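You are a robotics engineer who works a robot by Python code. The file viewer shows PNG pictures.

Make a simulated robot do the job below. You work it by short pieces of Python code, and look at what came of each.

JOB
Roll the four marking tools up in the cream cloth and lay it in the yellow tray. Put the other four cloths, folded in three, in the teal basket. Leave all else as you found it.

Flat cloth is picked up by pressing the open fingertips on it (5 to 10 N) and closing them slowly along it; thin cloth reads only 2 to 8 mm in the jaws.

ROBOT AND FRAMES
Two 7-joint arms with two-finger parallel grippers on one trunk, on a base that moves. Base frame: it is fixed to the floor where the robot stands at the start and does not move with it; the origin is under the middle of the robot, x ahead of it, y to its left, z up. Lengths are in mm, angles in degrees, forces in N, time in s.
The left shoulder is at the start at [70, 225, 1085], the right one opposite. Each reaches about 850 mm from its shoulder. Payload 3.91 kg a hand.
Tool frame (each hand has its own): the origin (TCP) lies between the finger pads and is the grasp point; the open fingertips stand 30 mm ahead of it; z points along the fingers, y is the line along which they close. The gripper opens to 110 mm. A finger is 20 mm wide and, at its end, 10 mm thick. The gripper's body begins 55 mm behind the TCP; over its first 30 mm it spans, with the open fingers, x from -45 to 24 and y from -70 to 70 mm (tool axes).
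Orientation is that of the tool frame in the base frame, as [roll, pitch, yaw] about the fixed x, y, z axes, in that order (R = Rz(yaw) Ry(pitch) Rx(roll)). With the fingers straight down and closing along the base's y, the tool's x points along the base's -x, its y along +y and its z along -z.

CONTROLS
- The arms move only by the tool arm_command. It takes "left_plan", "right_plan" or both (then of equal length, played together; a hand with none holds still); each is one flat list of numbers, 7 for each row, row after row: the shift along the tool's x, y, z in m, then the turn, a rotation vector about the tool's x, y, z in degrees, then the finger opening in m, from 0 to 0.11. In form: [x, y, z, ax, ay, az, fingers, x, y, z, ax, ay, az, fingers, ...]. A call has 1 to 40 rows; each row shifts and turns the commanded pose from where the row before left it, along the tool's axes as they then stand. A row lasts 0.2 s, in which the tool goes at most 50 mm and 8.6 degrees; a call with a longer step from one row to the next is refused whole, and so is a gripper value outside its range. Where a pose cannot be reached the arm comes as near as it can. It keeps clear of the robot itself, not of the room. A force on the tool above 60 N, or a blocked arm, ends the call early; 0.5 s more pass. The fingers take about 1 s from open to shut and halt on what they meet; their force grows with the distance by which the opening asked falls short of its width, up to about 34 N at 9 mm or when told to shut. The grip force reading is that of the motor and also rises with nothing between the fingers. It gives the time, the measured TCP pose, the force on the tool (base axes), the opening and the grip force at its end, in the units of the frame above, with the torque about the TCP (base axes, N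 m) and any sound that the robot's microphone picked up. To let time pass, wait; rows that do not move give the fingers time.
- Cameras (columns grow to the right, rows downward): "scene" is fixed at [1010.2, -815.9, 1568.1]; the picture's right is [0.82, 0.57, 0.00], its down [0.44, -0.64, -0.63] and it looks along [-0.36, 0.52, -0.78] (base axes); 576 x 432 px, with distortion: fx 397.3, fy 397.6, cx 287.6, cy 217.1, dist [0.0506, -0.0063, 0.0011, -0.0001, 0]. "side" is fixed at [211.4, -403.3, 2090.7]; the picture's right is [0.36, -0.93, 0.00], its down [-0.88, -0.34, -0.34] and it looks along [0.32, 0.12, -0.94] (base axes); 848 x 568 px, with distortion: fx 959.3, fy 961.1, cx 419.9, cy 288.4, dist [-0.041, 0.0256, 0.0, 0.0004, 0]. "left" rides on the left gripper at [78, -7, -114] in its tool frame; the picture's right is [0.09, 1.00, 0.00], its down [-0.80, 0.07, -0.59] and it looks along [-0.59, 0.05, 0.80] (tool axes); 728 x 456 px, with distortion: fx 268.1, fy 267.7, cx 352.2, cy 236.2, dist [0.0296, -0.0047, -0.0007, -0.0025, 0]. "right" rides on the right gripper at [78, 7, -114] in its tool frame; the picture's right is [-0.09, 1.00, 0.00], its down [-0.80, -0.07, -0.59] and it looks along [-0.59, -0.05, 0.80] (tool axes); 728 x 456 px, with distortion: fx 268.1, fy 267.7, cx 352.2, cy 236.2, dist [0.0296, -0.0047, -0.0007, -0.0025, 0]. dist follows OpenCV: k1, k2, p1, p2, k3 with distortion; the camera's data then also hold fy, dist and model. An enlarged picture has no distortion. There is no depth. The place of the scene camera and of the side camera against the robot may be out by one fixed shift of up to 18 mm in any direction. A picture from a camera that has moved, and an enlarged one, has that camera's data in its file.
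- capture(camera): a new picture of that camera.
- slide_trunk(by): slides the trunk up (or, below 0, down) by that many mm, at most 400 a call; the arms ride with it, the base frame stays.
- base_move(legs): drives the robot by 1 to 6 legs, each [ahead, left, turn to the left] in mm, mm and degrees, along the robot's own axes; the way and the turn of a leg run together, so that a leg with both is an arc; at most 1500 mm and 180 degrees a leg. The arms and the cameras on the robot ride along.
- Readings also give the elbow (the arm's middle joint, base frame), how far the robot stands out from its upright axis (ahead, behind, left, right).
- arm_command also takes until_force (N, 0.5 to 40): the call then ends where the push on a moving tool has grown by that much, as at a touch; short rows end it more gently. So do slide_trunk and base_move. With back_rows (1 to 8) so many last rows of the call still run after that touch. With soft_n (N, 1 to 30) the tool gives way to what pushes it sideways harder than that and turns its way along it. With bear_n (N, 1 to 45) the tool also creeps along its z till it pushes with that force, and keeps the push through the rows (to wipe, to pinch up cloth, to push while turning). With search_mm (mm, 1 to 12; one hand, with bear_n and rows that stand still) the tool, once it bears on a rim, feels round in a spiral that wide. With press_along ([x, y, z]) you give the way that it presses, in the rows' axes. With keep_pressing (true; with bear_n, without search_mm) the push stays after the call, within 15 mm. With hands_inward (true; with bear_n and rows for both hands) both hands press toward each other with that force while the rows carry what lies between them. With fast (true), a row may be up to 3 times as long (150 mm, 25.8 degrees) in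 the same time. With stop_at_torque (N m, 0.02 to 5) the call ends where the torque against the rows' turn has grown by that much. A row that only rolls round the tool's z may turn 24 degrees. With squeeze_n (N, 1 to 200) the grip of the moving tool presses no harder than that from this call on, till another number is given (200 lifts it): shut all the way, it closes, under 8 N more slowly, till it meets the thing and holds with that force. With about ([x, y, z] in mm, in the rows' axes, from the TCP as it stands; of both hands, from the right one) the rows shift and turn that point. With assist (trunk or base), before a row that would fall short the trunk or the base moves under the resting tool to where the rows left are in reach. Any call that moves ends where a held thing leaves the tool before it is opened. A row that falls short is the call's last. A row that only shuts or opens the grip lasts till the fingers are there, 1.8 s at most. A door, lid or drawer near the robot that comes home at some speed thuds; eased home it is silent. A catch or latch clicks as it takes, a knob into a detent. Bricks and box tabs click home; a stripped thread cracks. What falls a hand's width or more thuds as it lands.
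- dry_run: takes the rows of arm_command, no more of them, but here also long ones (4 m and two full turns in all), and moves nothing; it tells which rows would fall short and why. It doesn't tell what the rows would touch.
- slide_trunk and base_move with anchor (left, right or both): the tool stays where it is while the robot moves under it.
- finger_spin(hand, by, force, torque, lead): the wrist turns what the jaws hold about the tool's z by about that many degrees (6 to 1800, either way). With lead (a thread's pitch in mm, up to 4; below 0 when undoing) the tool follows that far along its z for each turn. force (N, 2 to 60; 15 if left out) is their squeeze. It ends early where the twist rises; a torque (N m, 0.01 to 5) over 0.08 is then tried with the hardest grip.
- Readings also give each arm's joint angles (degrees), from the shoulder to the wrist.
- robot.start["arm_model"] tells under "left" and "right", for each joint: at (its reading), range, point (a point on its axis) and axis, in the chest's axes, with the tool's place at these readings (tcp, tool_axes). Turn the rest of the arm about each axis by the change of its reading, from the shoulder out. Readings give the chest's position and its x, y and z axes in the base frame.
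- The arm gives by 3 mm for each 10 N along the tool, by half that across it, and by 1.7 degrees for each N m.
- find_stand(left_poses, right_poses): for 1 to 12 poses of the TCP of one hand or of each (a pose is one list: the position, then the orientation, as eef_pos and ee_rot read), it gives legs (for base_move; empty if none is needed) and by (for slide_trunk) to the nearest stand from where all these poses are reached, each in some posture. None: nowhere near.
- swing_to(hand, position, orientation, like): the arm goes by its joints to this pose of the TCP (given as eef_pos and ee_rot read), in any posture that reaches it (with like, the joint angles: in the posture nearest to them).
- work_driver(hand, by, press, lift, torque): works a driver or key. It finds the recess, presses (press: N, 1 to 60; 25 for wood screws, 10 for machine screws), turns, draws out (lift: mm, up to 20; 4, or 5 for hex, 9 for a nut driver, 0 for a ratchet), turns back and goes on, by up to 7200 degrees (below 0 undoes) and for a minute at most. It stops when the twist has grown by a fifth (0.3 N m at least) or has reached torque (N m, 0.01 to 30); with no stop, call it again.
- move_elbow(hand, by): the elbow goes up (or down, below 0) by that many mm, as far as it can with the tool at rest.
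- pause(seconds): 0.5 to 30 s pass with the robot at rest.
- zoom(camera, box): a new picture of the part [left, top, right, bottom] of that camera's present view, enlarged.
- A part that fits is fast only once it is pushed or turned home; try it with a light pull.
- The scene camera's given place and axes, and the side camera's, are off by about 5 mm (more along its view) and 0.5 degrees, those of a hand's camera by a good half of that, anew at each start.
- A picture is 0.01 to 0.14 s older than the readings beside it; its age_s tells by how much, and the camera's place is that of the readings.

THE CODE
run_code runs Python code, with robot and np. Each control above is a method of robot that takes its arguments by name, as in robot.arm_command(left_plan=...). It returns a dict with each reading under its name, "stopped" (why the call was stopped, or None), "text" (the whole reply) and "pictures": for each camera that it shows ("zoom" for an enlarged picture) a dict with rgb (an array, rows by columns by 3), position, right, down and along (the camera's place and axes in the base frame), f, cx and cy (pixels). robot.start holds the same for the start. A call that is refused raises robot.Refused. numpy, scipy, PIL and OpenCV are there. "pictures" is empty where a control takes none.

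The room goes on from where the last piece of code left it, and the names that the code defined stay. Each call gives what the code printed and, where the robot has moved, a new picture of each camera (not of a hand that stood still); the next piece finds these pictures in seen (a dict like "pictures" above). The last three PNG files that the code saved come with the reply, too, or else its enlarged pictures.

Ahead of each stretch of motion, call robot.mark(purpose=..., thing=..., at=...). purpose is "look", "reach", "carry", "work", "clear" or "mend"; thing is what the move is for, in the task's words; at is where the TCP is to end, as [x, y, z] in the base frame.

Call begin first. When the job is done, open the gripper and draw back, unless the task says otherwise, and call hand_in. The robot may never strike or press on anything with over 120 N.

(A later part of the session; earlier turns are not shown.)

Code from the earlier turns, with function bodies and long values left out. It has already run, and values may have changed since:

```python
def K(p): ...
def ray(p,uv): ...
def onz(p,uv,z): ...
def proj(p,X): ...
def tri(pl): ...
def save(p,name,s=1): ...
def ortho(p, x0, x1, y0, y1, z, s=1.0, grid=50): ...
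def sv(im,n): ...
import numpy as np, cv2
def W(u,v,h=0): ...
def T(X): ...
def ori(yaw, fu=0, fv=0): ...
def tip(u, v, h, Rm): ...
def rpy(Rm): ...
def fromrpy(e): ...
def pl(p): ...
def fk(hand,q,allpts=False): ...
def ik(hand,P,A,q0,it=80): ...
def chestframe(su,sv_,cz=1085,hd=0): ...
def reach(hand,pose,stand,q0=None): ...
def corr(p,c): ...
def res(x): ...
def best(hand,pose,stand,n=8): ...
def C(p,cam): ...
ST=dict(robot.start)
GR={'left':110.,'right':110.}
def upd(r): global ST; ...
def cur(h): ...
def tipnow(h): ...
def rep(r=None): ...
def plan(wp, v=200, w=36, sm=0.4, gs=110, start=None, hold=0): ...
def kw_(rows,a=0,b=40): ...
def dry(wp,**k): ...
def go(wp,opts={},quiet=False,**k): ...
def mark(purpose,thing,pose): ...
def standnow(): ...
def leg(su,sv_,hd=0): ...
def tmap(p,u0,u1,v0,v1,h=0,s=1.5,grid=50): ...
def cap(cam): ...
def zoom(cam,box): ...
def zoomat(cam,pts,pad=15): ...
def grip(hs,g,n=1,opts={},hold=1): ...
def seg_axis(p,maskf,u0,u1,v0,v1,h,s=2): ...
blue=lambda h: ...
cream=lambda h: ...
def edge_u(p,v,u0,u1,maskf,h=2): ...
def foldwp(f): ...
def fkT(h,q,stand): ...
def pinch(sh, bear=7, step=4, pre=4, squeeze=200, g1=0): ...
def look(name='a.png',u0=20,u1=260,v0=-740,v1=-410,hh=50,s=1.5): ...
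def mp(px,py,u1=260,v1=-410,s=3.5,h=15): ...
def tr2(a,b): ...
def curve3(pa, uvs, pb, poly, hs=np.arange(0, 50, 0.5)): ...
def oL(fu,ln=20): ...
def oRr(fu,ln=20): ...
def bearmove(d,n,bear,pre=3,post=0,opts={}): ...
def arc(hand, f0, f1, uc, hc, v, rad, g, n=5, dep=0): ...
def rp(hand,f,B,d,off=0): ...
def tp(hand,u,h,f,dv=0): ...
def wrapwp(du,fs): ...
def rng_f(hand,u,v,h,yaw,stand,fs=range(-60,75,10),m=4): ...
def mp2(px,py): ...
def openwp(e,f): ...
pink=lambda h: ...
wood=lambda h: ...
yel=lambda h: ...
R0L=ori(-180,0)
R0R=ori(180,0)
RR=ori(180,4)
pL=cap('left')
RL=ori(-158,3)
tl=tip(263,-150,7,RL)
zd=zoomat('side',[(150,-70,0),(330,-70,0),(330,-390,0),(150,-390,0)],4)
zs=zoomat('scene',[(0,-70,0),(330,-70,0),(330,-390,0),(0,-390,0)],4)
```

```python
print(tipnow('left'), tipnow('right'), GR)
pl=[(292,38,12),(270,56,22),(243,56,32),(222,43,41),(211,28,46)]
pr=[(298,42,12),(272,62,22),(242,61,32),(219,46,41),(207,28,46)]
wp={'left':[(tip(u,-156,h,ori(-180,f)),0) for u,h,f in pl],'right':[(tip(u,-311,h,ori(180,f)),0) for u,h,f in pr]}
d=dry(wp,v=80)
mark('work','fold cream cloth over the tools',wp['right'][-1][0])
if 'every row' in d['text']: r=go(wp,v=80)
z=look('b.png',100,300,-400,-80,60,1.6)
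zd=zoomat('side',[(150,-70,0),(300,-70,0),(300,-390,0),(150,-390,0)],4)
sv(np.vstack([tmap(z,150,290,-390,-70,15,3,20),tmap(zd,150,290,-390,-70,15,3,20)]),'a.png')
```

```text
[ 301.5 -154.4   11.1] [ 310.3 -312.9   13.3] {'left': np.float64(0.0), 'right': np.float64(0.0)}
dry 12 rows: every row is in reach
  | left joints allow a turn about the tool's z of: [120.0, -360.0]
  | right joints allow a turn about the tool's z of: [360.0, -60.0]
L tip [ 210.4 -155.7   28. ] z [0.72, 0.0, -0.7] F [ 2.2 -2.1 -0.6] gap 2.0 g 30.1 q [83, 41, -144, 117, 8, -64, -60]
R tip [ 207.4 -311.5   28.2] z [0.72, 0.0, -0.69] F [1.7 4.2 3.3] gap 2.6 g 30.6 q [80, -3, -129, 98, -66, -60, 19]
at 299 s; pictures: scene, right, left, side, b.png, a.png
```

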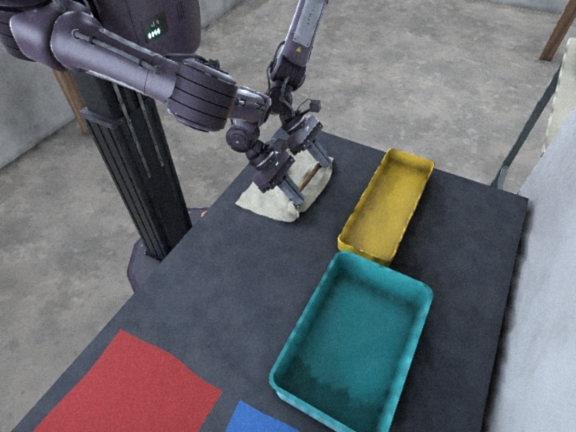

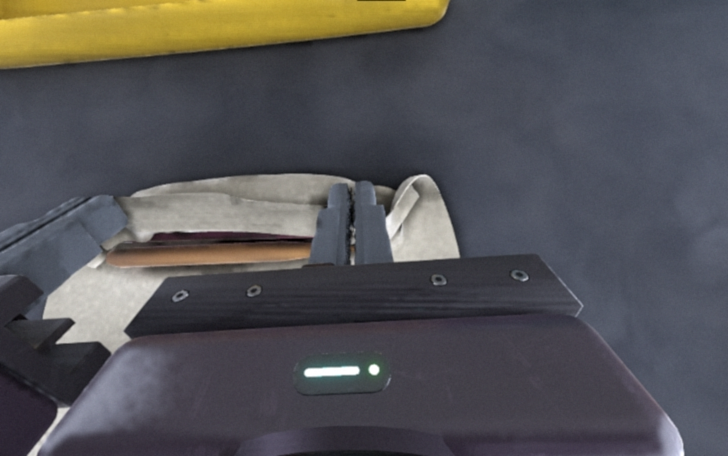

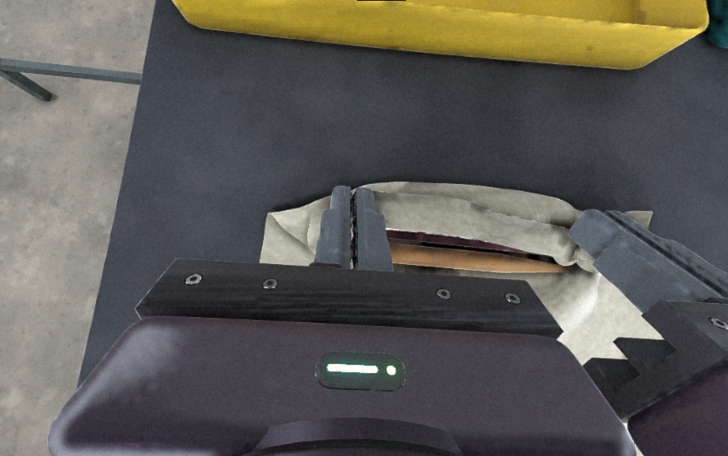

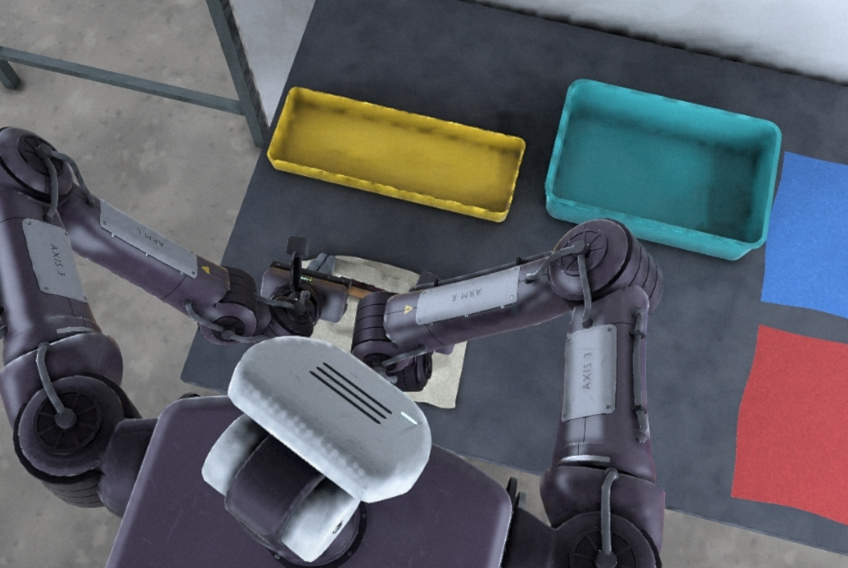

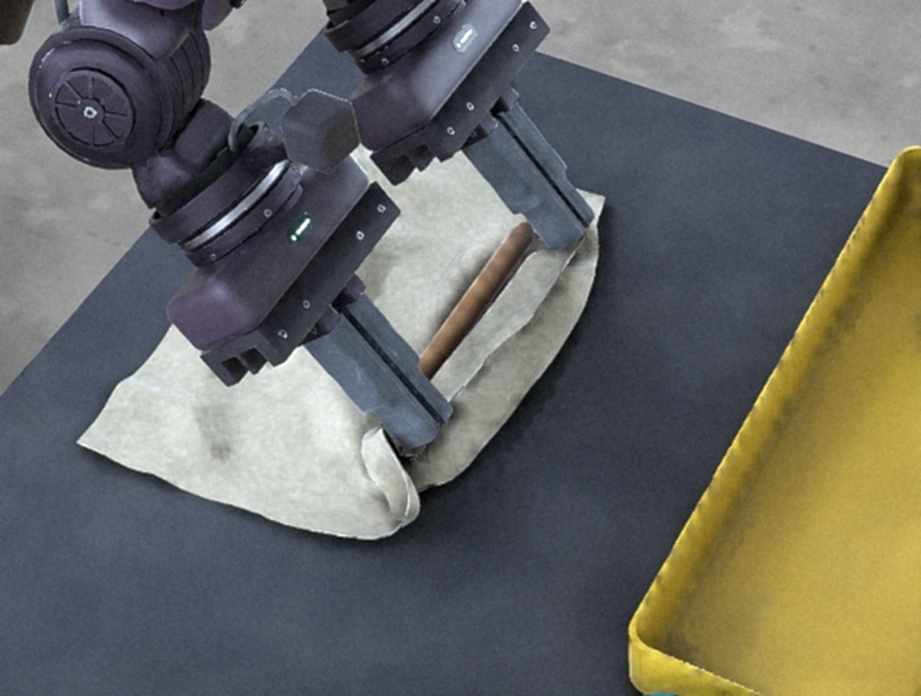

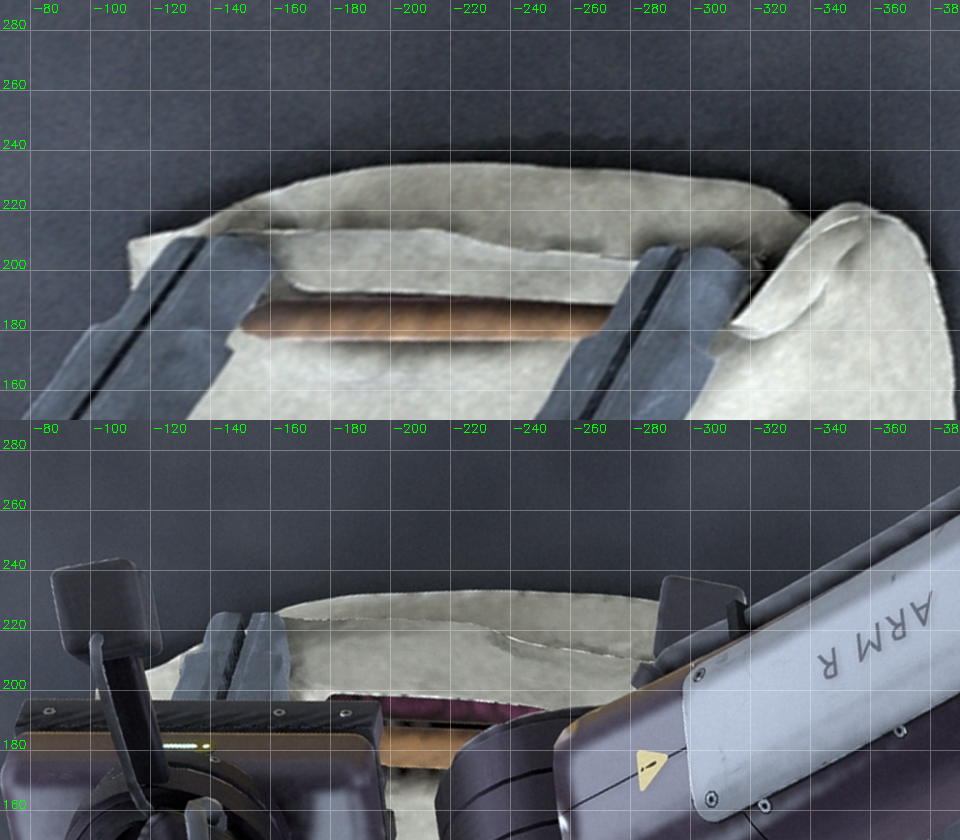

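```python
wp={'left':[(tip(205,-156,31,ori(-180,66)),0),(tip(203,-138,31,ori(-180,66)),36),(tip(185,-136,58,ori(-180,50)),36)],
    'right':[(tip(203,-311,32,ori(180,66)),0),(tip(201,-329,32,ori(180,66)),36),(tip(185,-330,60,ori(180,50)),36)]}
d=dry(wp,gs=70)
mark('clear','let go of the inner flap',wp['right'][-1][0])
if 'every row' in d['text']: r=go(wp,gs=70)
z=look('b.png',100,300,-400,-80,60,1.6)
zd=zoomat('side',[(150,-70,0),(300,-70,0),(300,-390,0),(150,-390,0)],4)
sv(np.vstack([tmap(z,140,270,-390,-70,18,3,20),tmap(zd,140,270,-390,-70,18,3,20)]),'a.png')
```

```text
dry 10 rows: every row is in reach
  | left joints allow a turn about the tool's z of: [70.0, -360.0]
  | right joints allow a turn about the tool's z of: [310.0, -180.0]
L tip [ 186.  -133.7   58.4] z [0.77, 0.01, -0.64] F [ 1.4  3.4 -0.5] gap 36.0 g 0.1 q [49, 57, -119, 122, 53, -58, -122]
R tip [ 184.  -331.2   59. ] z [0.76, -0.01, -0.64] F [1.4 0.  2.3] gap 35.7 g 0.0 q [58, 19, -104, 108, -61, -86, -15]
at 303 s; pictures: scene, right, left, side, b.png, a.png
```

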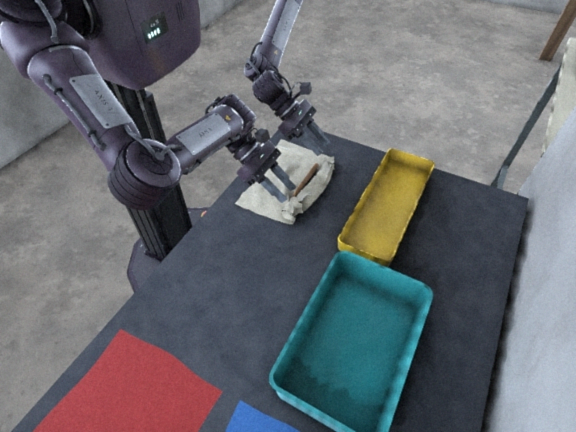

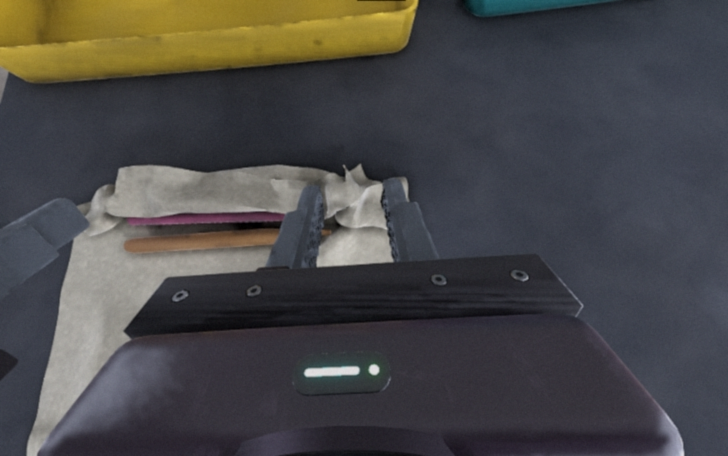

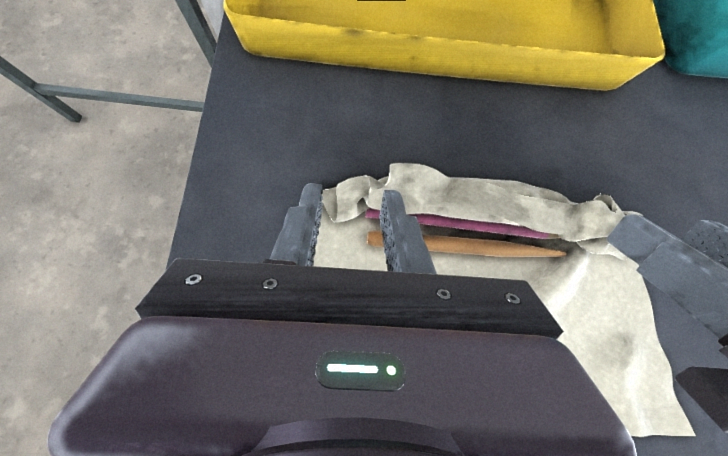

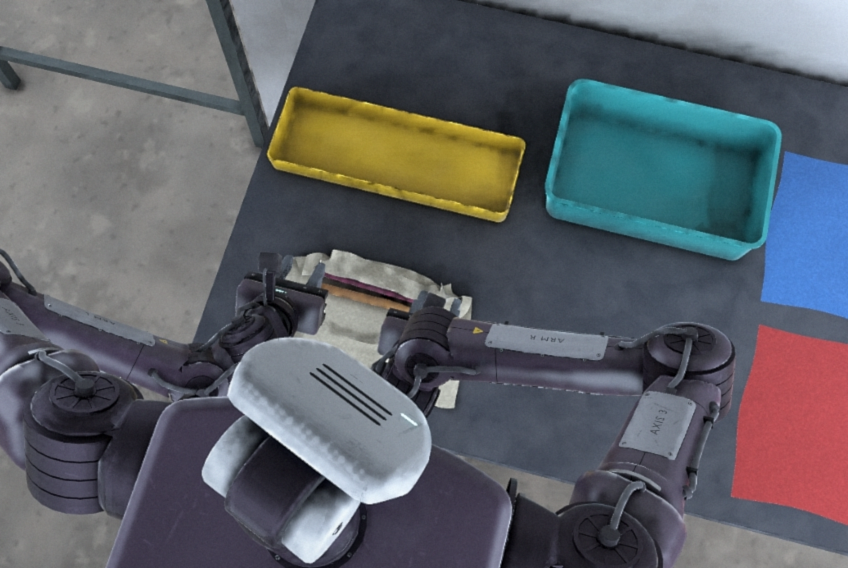

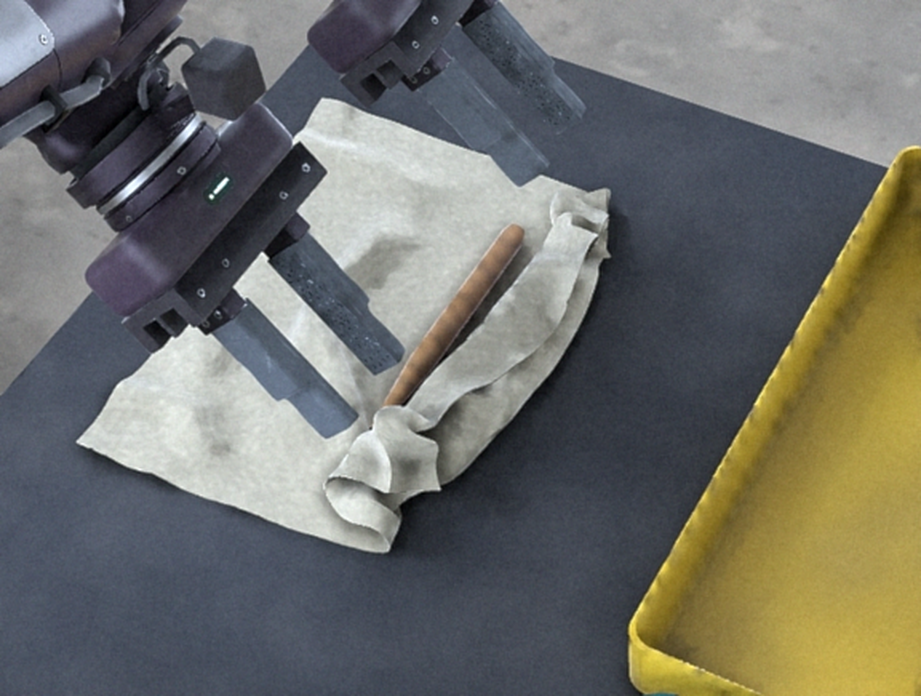

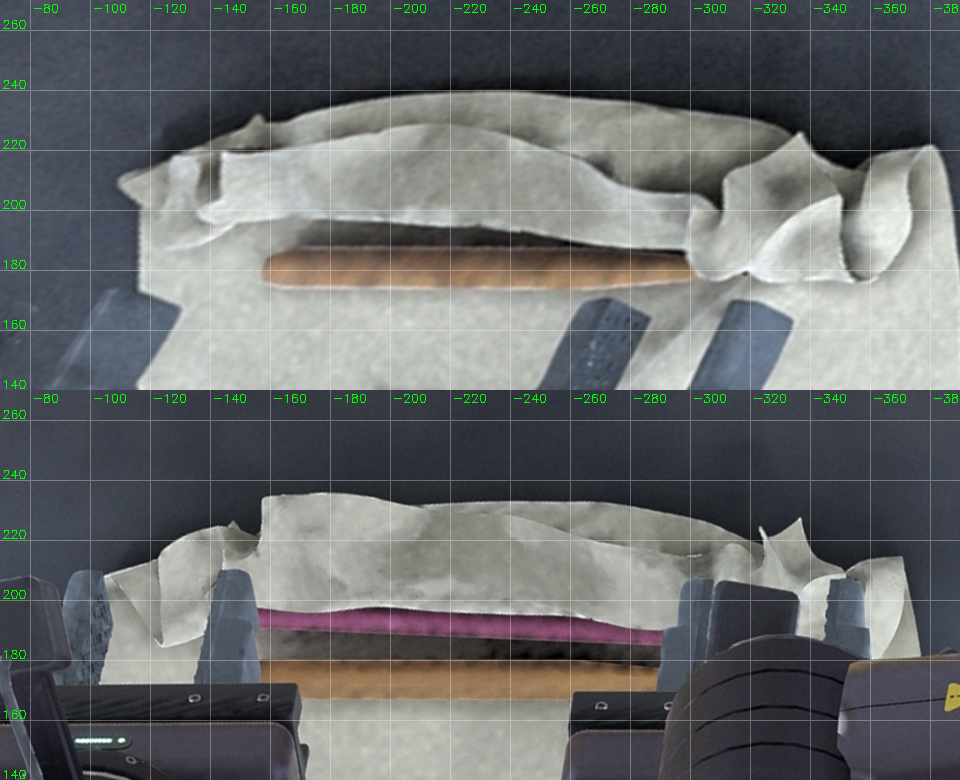

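```python
print(tipnow('left'), tipnow('right'))
vl,vr=-150,-315
wp={'left':[(tip(240,vl,58,ori(-180,5)),40),(tip(250,vl,42,R0L),40),(tip(249,vl,25.5,R0L),40,60),(tip(195,vl,25,R0L),40,55),(tip(172,vl,21,R0L),40,55),(tip(148,vl,19,R0L),40,60),(tip(42,-140,26,R0L),46)],
    'right':[(tip(235,vr,58,ori(180,5)),40),(tip(243,vr,42,R0R),40),(tip(242,vr,25,R0R),40,60),(tip(192,vr,24.5,R0R),40,55),(tip(170,vr,19,R0R),40,55),(tip(146,vr,16,R0R),40,60),(tip(55,-343,26,R0R),46)]}
d=dry(wp)
mark('work','smooth the inner flap of the cream cloth',wp['right'][-2][0])
if 'every row' in d['text']: r=go(wp)
z=look('b.png',100,300,-400,-80,60,1.6)
zd=zoomat('side',[(130,-70,0),(300,-70,0),(300,-390,0),(130,-390,0)],4)
sv(np.vstack([tmap(z,120,260,-390,-70,15,3,20),tmap(zd,120,260,-390,-70,15,3,20)]),'a.png')
pL=cap('left');pR=cap('right')
sv(np.hstack([tmap(pL,0,130,-210,-70,3,3.6,20),tmap(pR,0,130,-410,-270,3,3.6,20)]),'c.png')
```

```text
[ 186.  -133.7   58.4] [ 184.  -331.2   59. ]
dry 23 rows: every row is in reach
  | left joints allow a turn about the tool's z of: [150.0, -200.0]
  | right joints allow a turn about the tool's z of: [170.0, -200.0]
L tip [  41.6 -139.9   25. ] z [-0.0, 0.0, -1.0] F [-0.5  2.1 -0.2] gap 45.8 g 0.1 q [60, 54, -97, 125, -73, -32, -23]
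R tip [  54.8 -343.    26.3] z [0.0, 0.01, -1.0] F [0.6 1.1 0.4] gap 45.8 g 0.1 q [77, 16, -112, 111, -70, -21, 4]
at 308 s; pictures: scene, right, left, side, b.png, a.png, c.png
```

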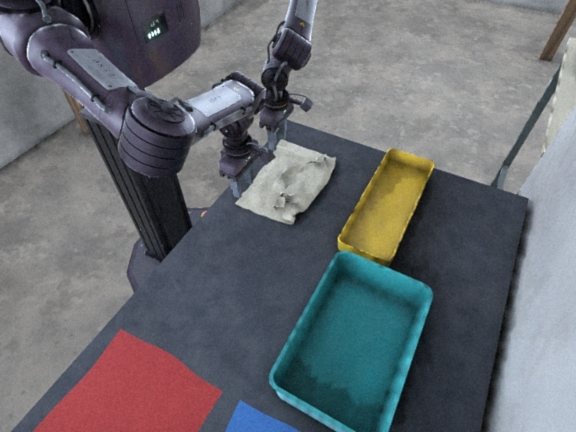

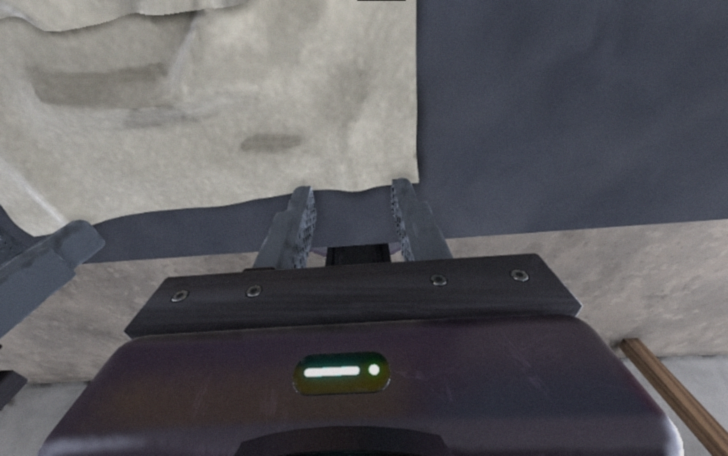

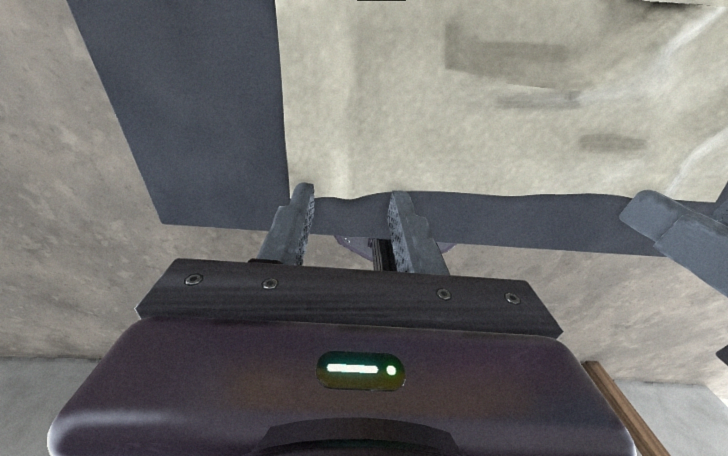

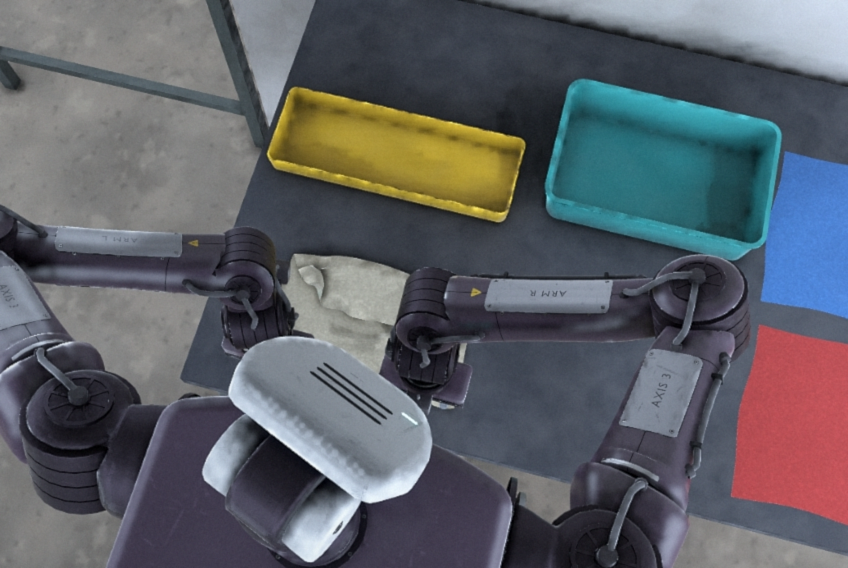

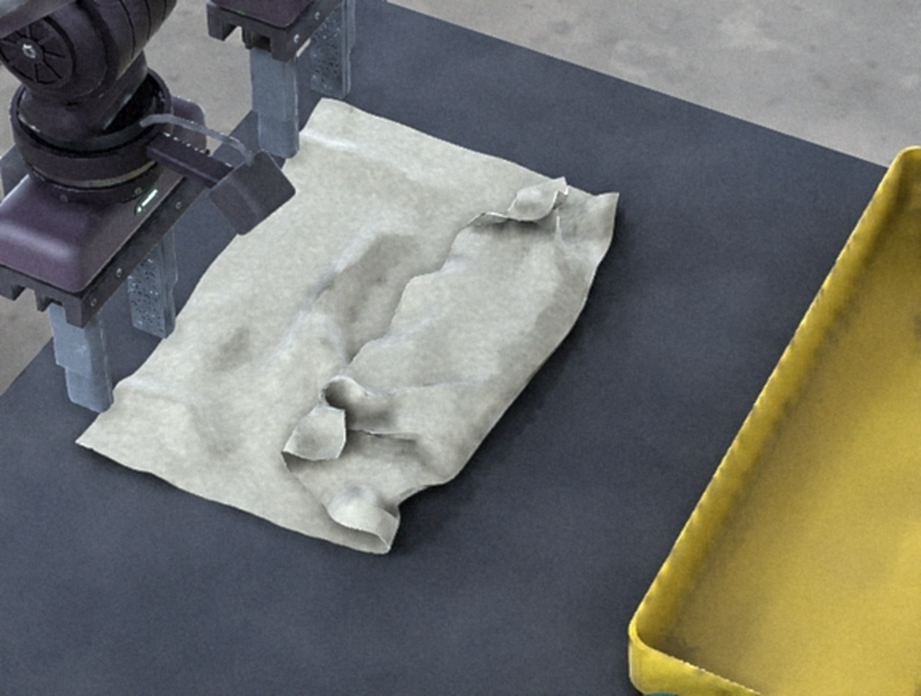

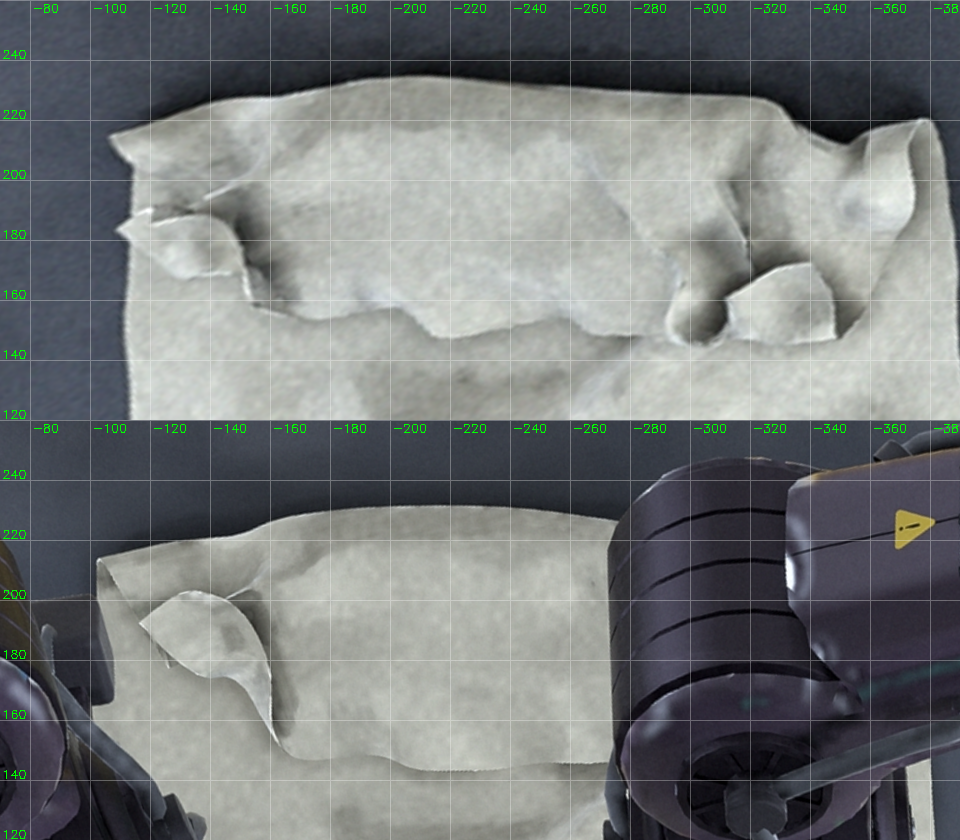

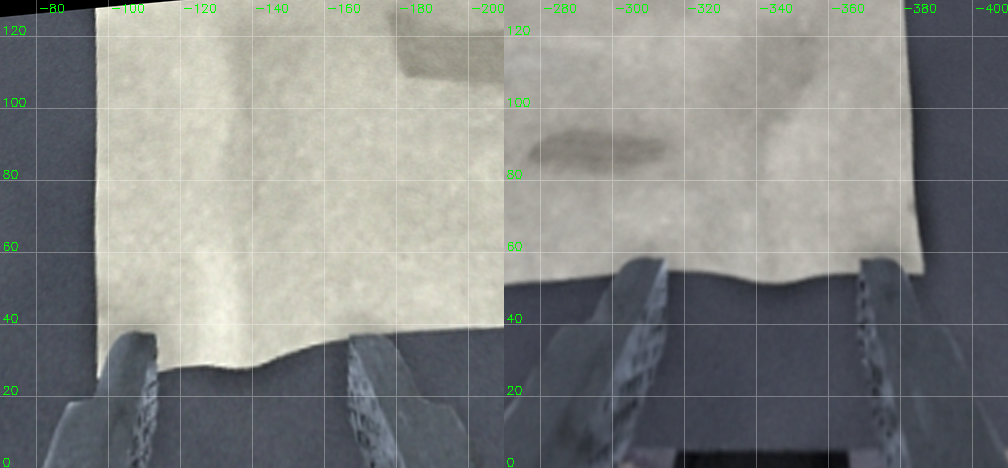

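```python
wp={'left':[(tip(120,-145,45,R0L),80),(tip(205,-145,40,R0L),100),(tip(215,-145,25,R0L),100,70)],
    'right':[(tip(125,-337,45,R0R),80),(tip(203,-335,40,R0R),100),(tip(213,-335,25,R0R),100,70)]}
d=dry(wp)
mark('work','roll the bundle snug',tip(249,-335,22,R0R))
if 'every row' in d['text']:
    r=go(wp,quiet=True)
    r=bearmove({'left':(34,0,0),'right':(34,0,0)},6,4,pre=3)
z=look('b.png',100,300,-400,-80,60,1.6)
zd=zoomat('side',[(130,-70,0),(300,-70,0),(300,-390,0),(130,-390,0)],4)
sv(np.vstack([tmap(z,130,280,-390,-70,12,3,20),tmap(zd,130,280,-390,-70,12,3,20)]),'a.png')
```

```text
dry 8 rows: every row is in reach
  | left joints allow a turn about the tool's z of: [150.0, -220.0]
  | right joints allow a turn about the tool's z of: [210.0, -170.0]
L tip [ 250.1 -145.2   16.2] z [0.0, 0.0, -1.0] F [1.  3.2 0.3] gap 99.8 g 0.1 q [73, 35, -97, 83, -71, -12, -44]
R tip [ 247.5 -334.6   15.6] z [-0.0, -0.0, -1.0] F [-2.   0.4 -0.5] gap 100.6 g 0.0 q [80, 8, -110, 71, -67, -3, -25]
at 313 s; pictures: scene, right, left, side, b.png, a.png
```

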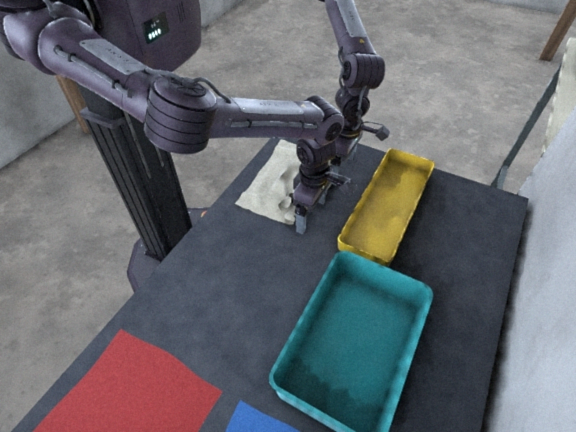

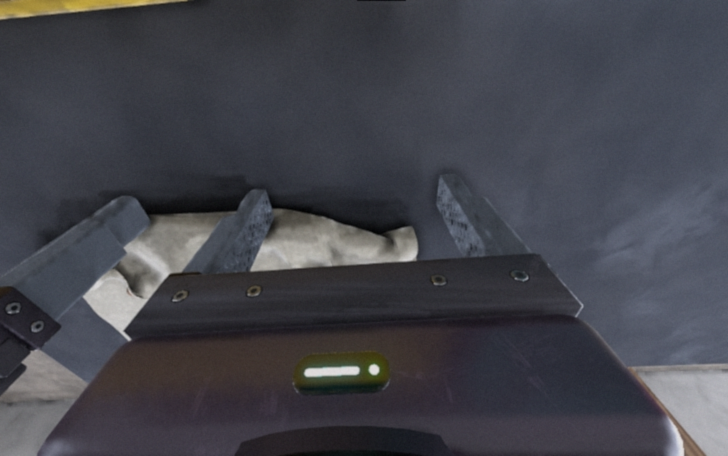

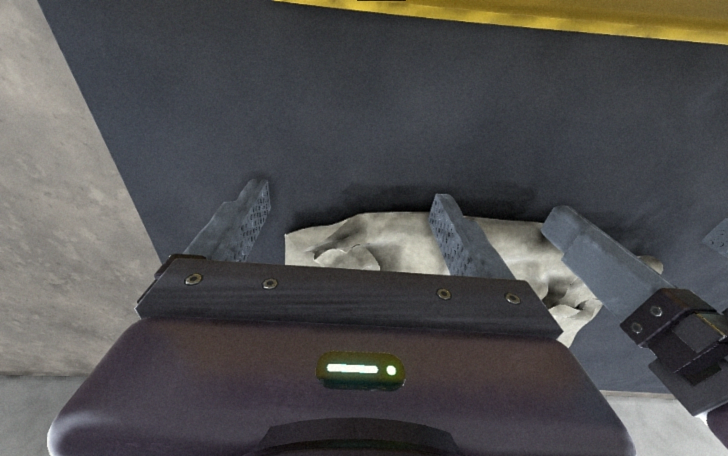

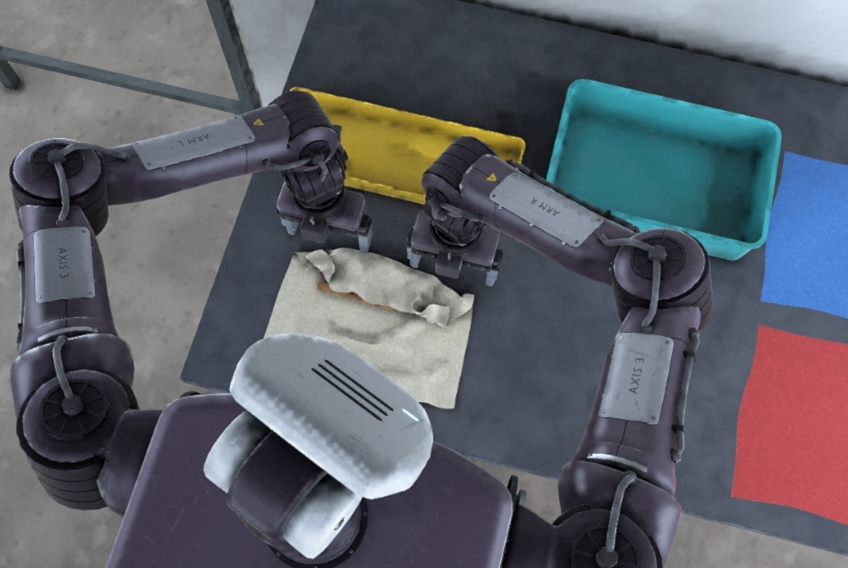

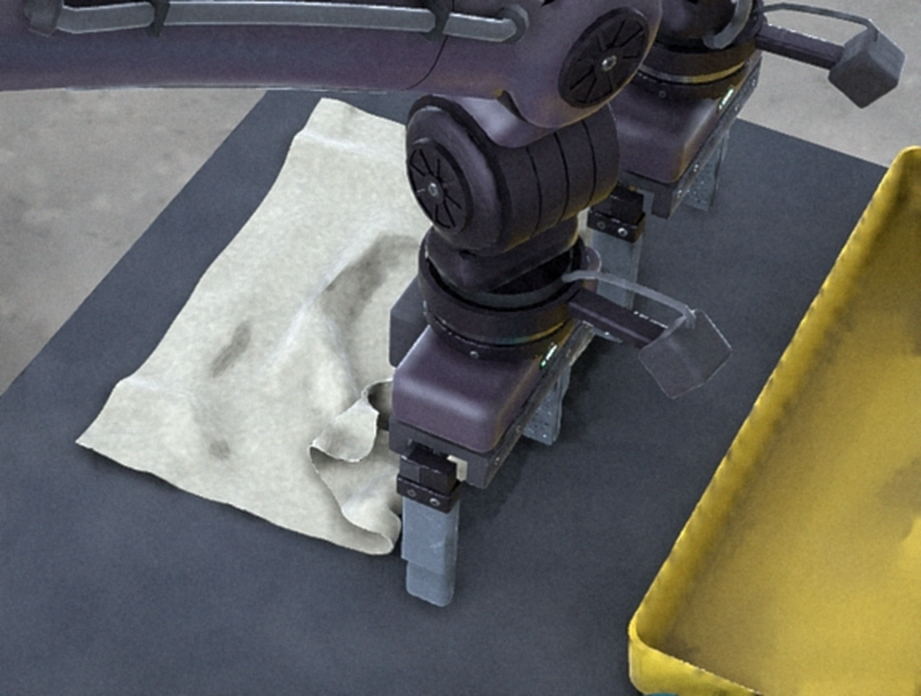

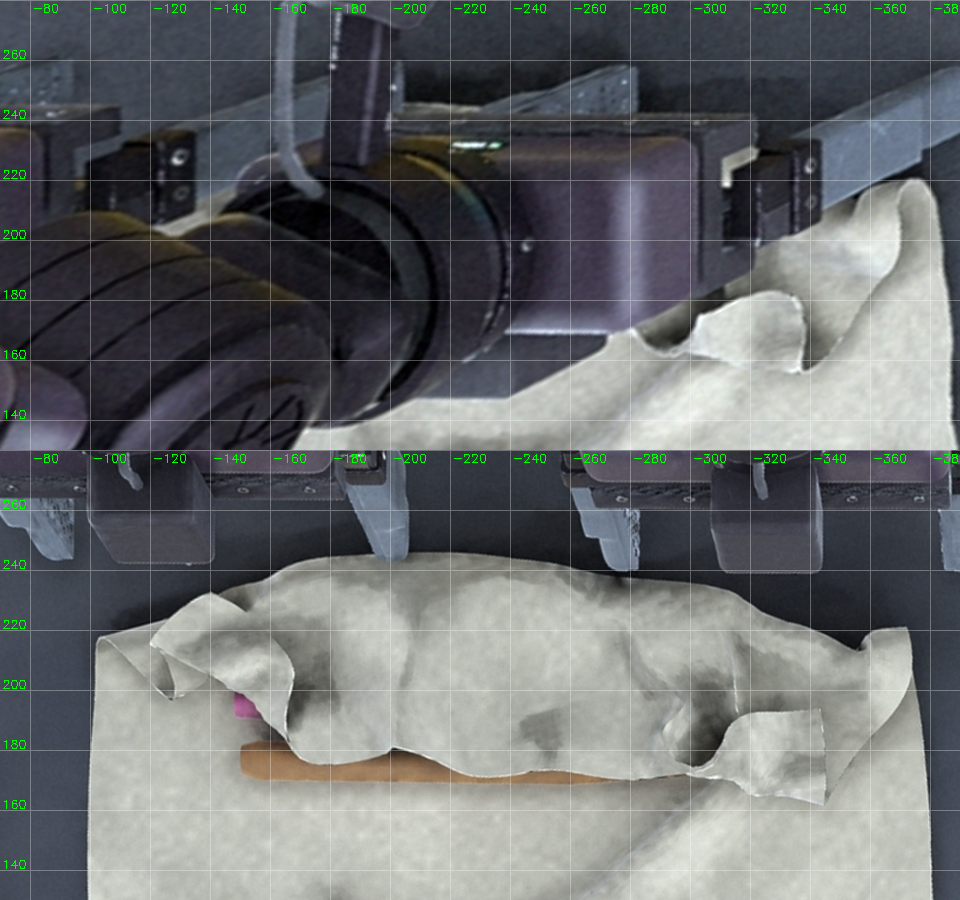

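```python
RL=ori(-172,-1);RR=ori(181,-1)
tl=tip(38.5,-138,6,RL);tr=tip(54,-345,6,RR)
wp={'left':[(tip(250,-145,48,R0L),100),(tip(70,-139,45,RL),46),(tip(38.5,-138,25,RL),46),(tl,46,80)],
    'right':[(tip(248,-335,48,R0R),100),(tip(80,-344,45,RR),46),(tip(54,-345,25,RR),46),(tr,46,80)]}
d=dry(wp)
mark('reach','near edge of the cream cloth',tr)
if 'every row' in d['text']:
    r=go(wp,quiet=True)
pL=cap('left');pR=cap('right')
sv(np.hstack([tmap(pL,0,130,-210,-70,3,3.6,20),tmap(pR,0,130,-410,-270,3,3.6,20)]),'c.png')
st=(*standnow()[0],standnow()[2])
for f in (-15,-25,-35,-45):
    a=best('left',tip(280,-150,14,ori(-180,f)),st);b=best('right',tip(268,-332,14,ori(180,f)),st)
    print(f,None if a is None else round(a[0]),None if b is None else round(b[0]))
print(tipnow('left'),tipnow('right'))
z=look('b.png',100,300,-400,-80,60,1.6)
```

```text
dry 10 rows: every row is in reach
-15 14 9
-25 None None
-35 None None
-45 None None
[  37.7 -138.7    5.6] [  54.2 -345.4    5.5]
at 315 s; pictures: scene, right, left, side, c.png, b.png
```

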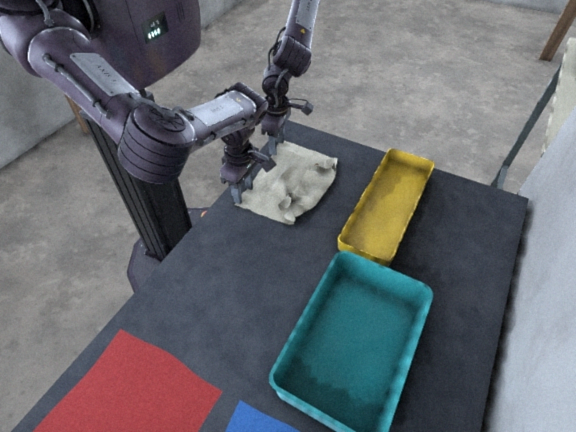

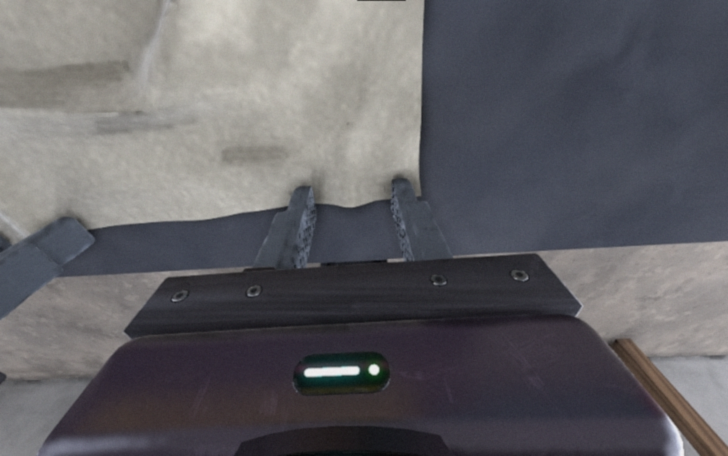

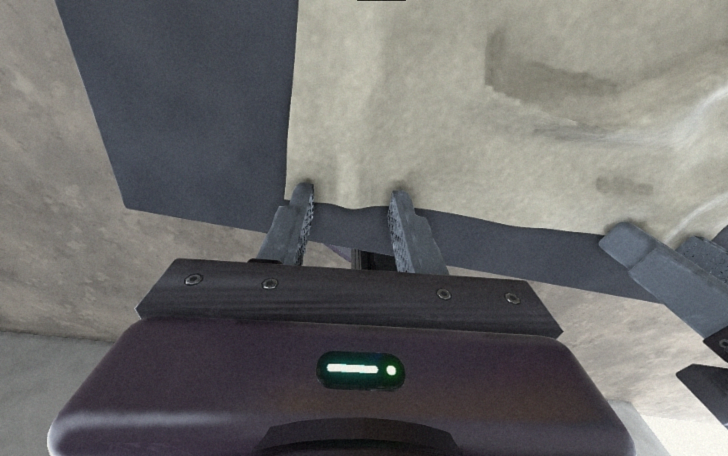

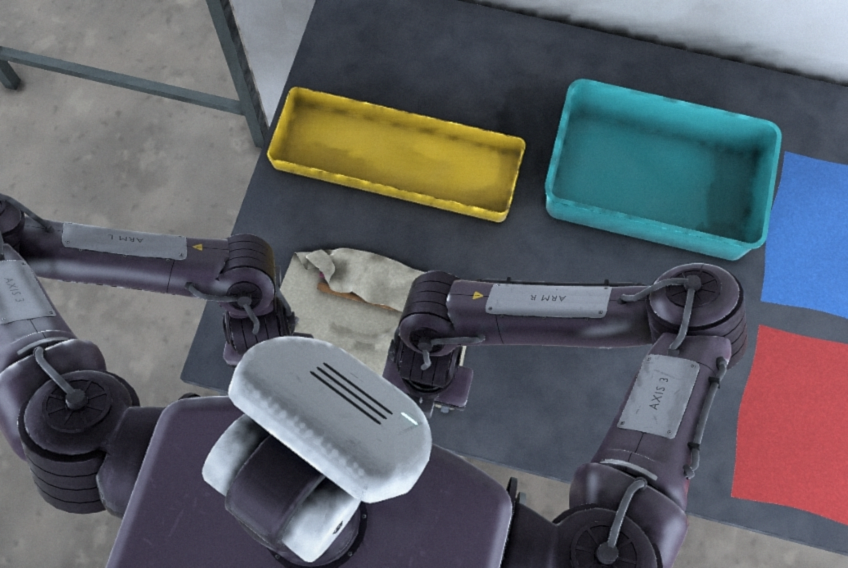

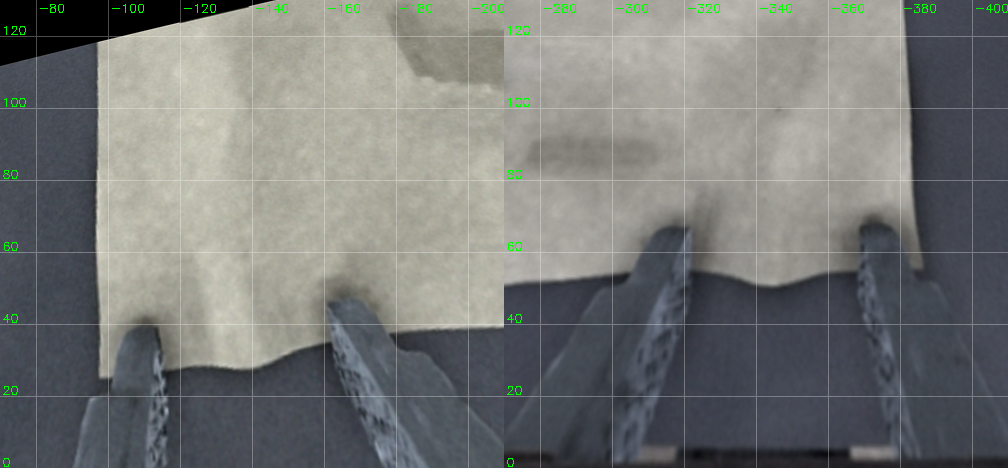

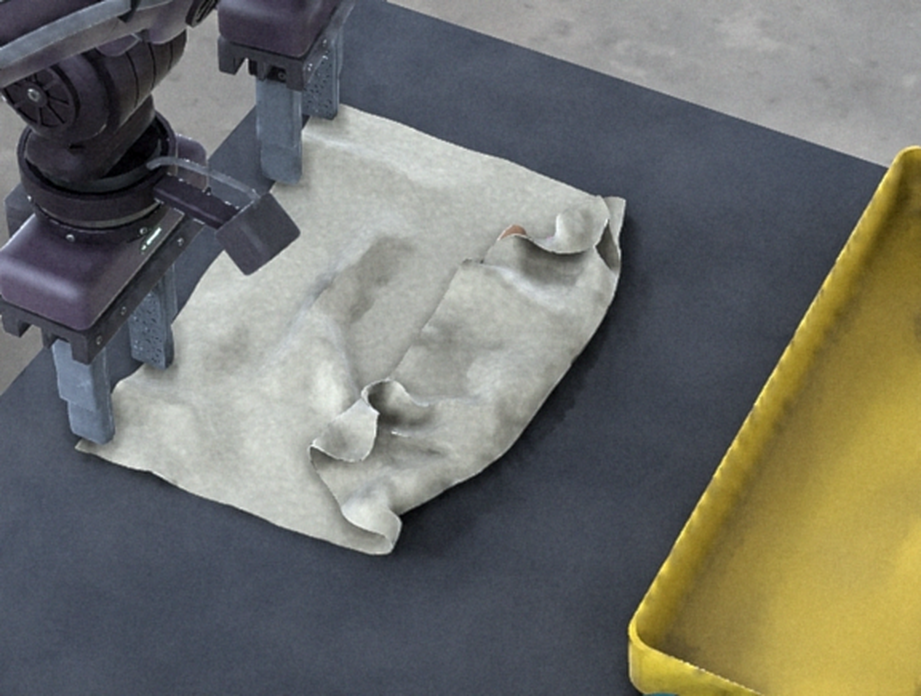

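```python
mark('work','pinch near edge of the cream cloth',tr)
r=pinch({'left':(1.6,-12),'right':(0,12)},bear=6,step=6.6,pre=3)
if max(ST['left_finger_gap'],ST['right_finger_gap'])<4:
    pl=[(50,35,0),(90,75,-3),(150,92,-7),(210,80,-10),(255,50,-13),(276,24,-14)]
    pr=[(63,33,0),(98,70,-3),(152,86,-7),(205,75,-10),(246,48,-13),(265,24,-14)]
    wp={'left':[(tip(u,-151,h,ori(-180,f)),0) for u,h,f in pl],'right':[(tip(u,-333,h,ori(180,f)),0) for u,h,f in pr]}
    d=dry(wp,v=100)
    mark('work','roll the cream cloth over the tools',wp['right'][-1][0])
    if 'every row' in d['text']: r=go(wp,v=100)
z=look('b.png',120,320,-400,-80,60,1.6)
zd=zoomat('side',[(130,-70,0),(320,-70,0),(320,-400,0),(130,-400,0)],4)
sv(tmap(zd,130,320,-400,-70,12,3,20),'a.png')
```

```text
| left joints allow a turn about the tool's z of: [170.0, -190.0]
  | right joints allow a turn about the tool's z of: [180.0, -190.0]
L tip [  39.9 -151.4    3.3] z [-0.01, -0.0, -1.0] F [2.  3.6 4.2] gap 2.0 g 26.0 q [64, 50, -105, 121, -68, -31, -15]
R tip [  54.  -333.2    3.7] z [-0.01, 0.0, -1.0] F [-2.4 -0.6  7. ] gap 2.0 g 33.9 q [74, 14, -112, 106, -69, -22, 0]
dry 18 rows: every row is in reach
  | left joints allow a turn about the tool's z of: [140.0, -230.0]
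  | right joints allow a turn about the tool's z of: [220.0, -160.0]
L tip [ 276.1 -150.2   21.5] z [-0.24, -0.0, -0.97] F [1.3 0.8 0.6] gap 2.0 g 25.9 q [85, 16, -120, 58, -70, 21, -46]
R tip [ 264.7 -333.4   21.1] z [-0.24, 0.0, -0.97] F [-0.9  0.4 -0.6] gap 2.0 g 33.7 q [82, -6, -121, 45, -70, 26, -36]
at 322 s; pictures: scene, right, left, side, b.png, a.png
```

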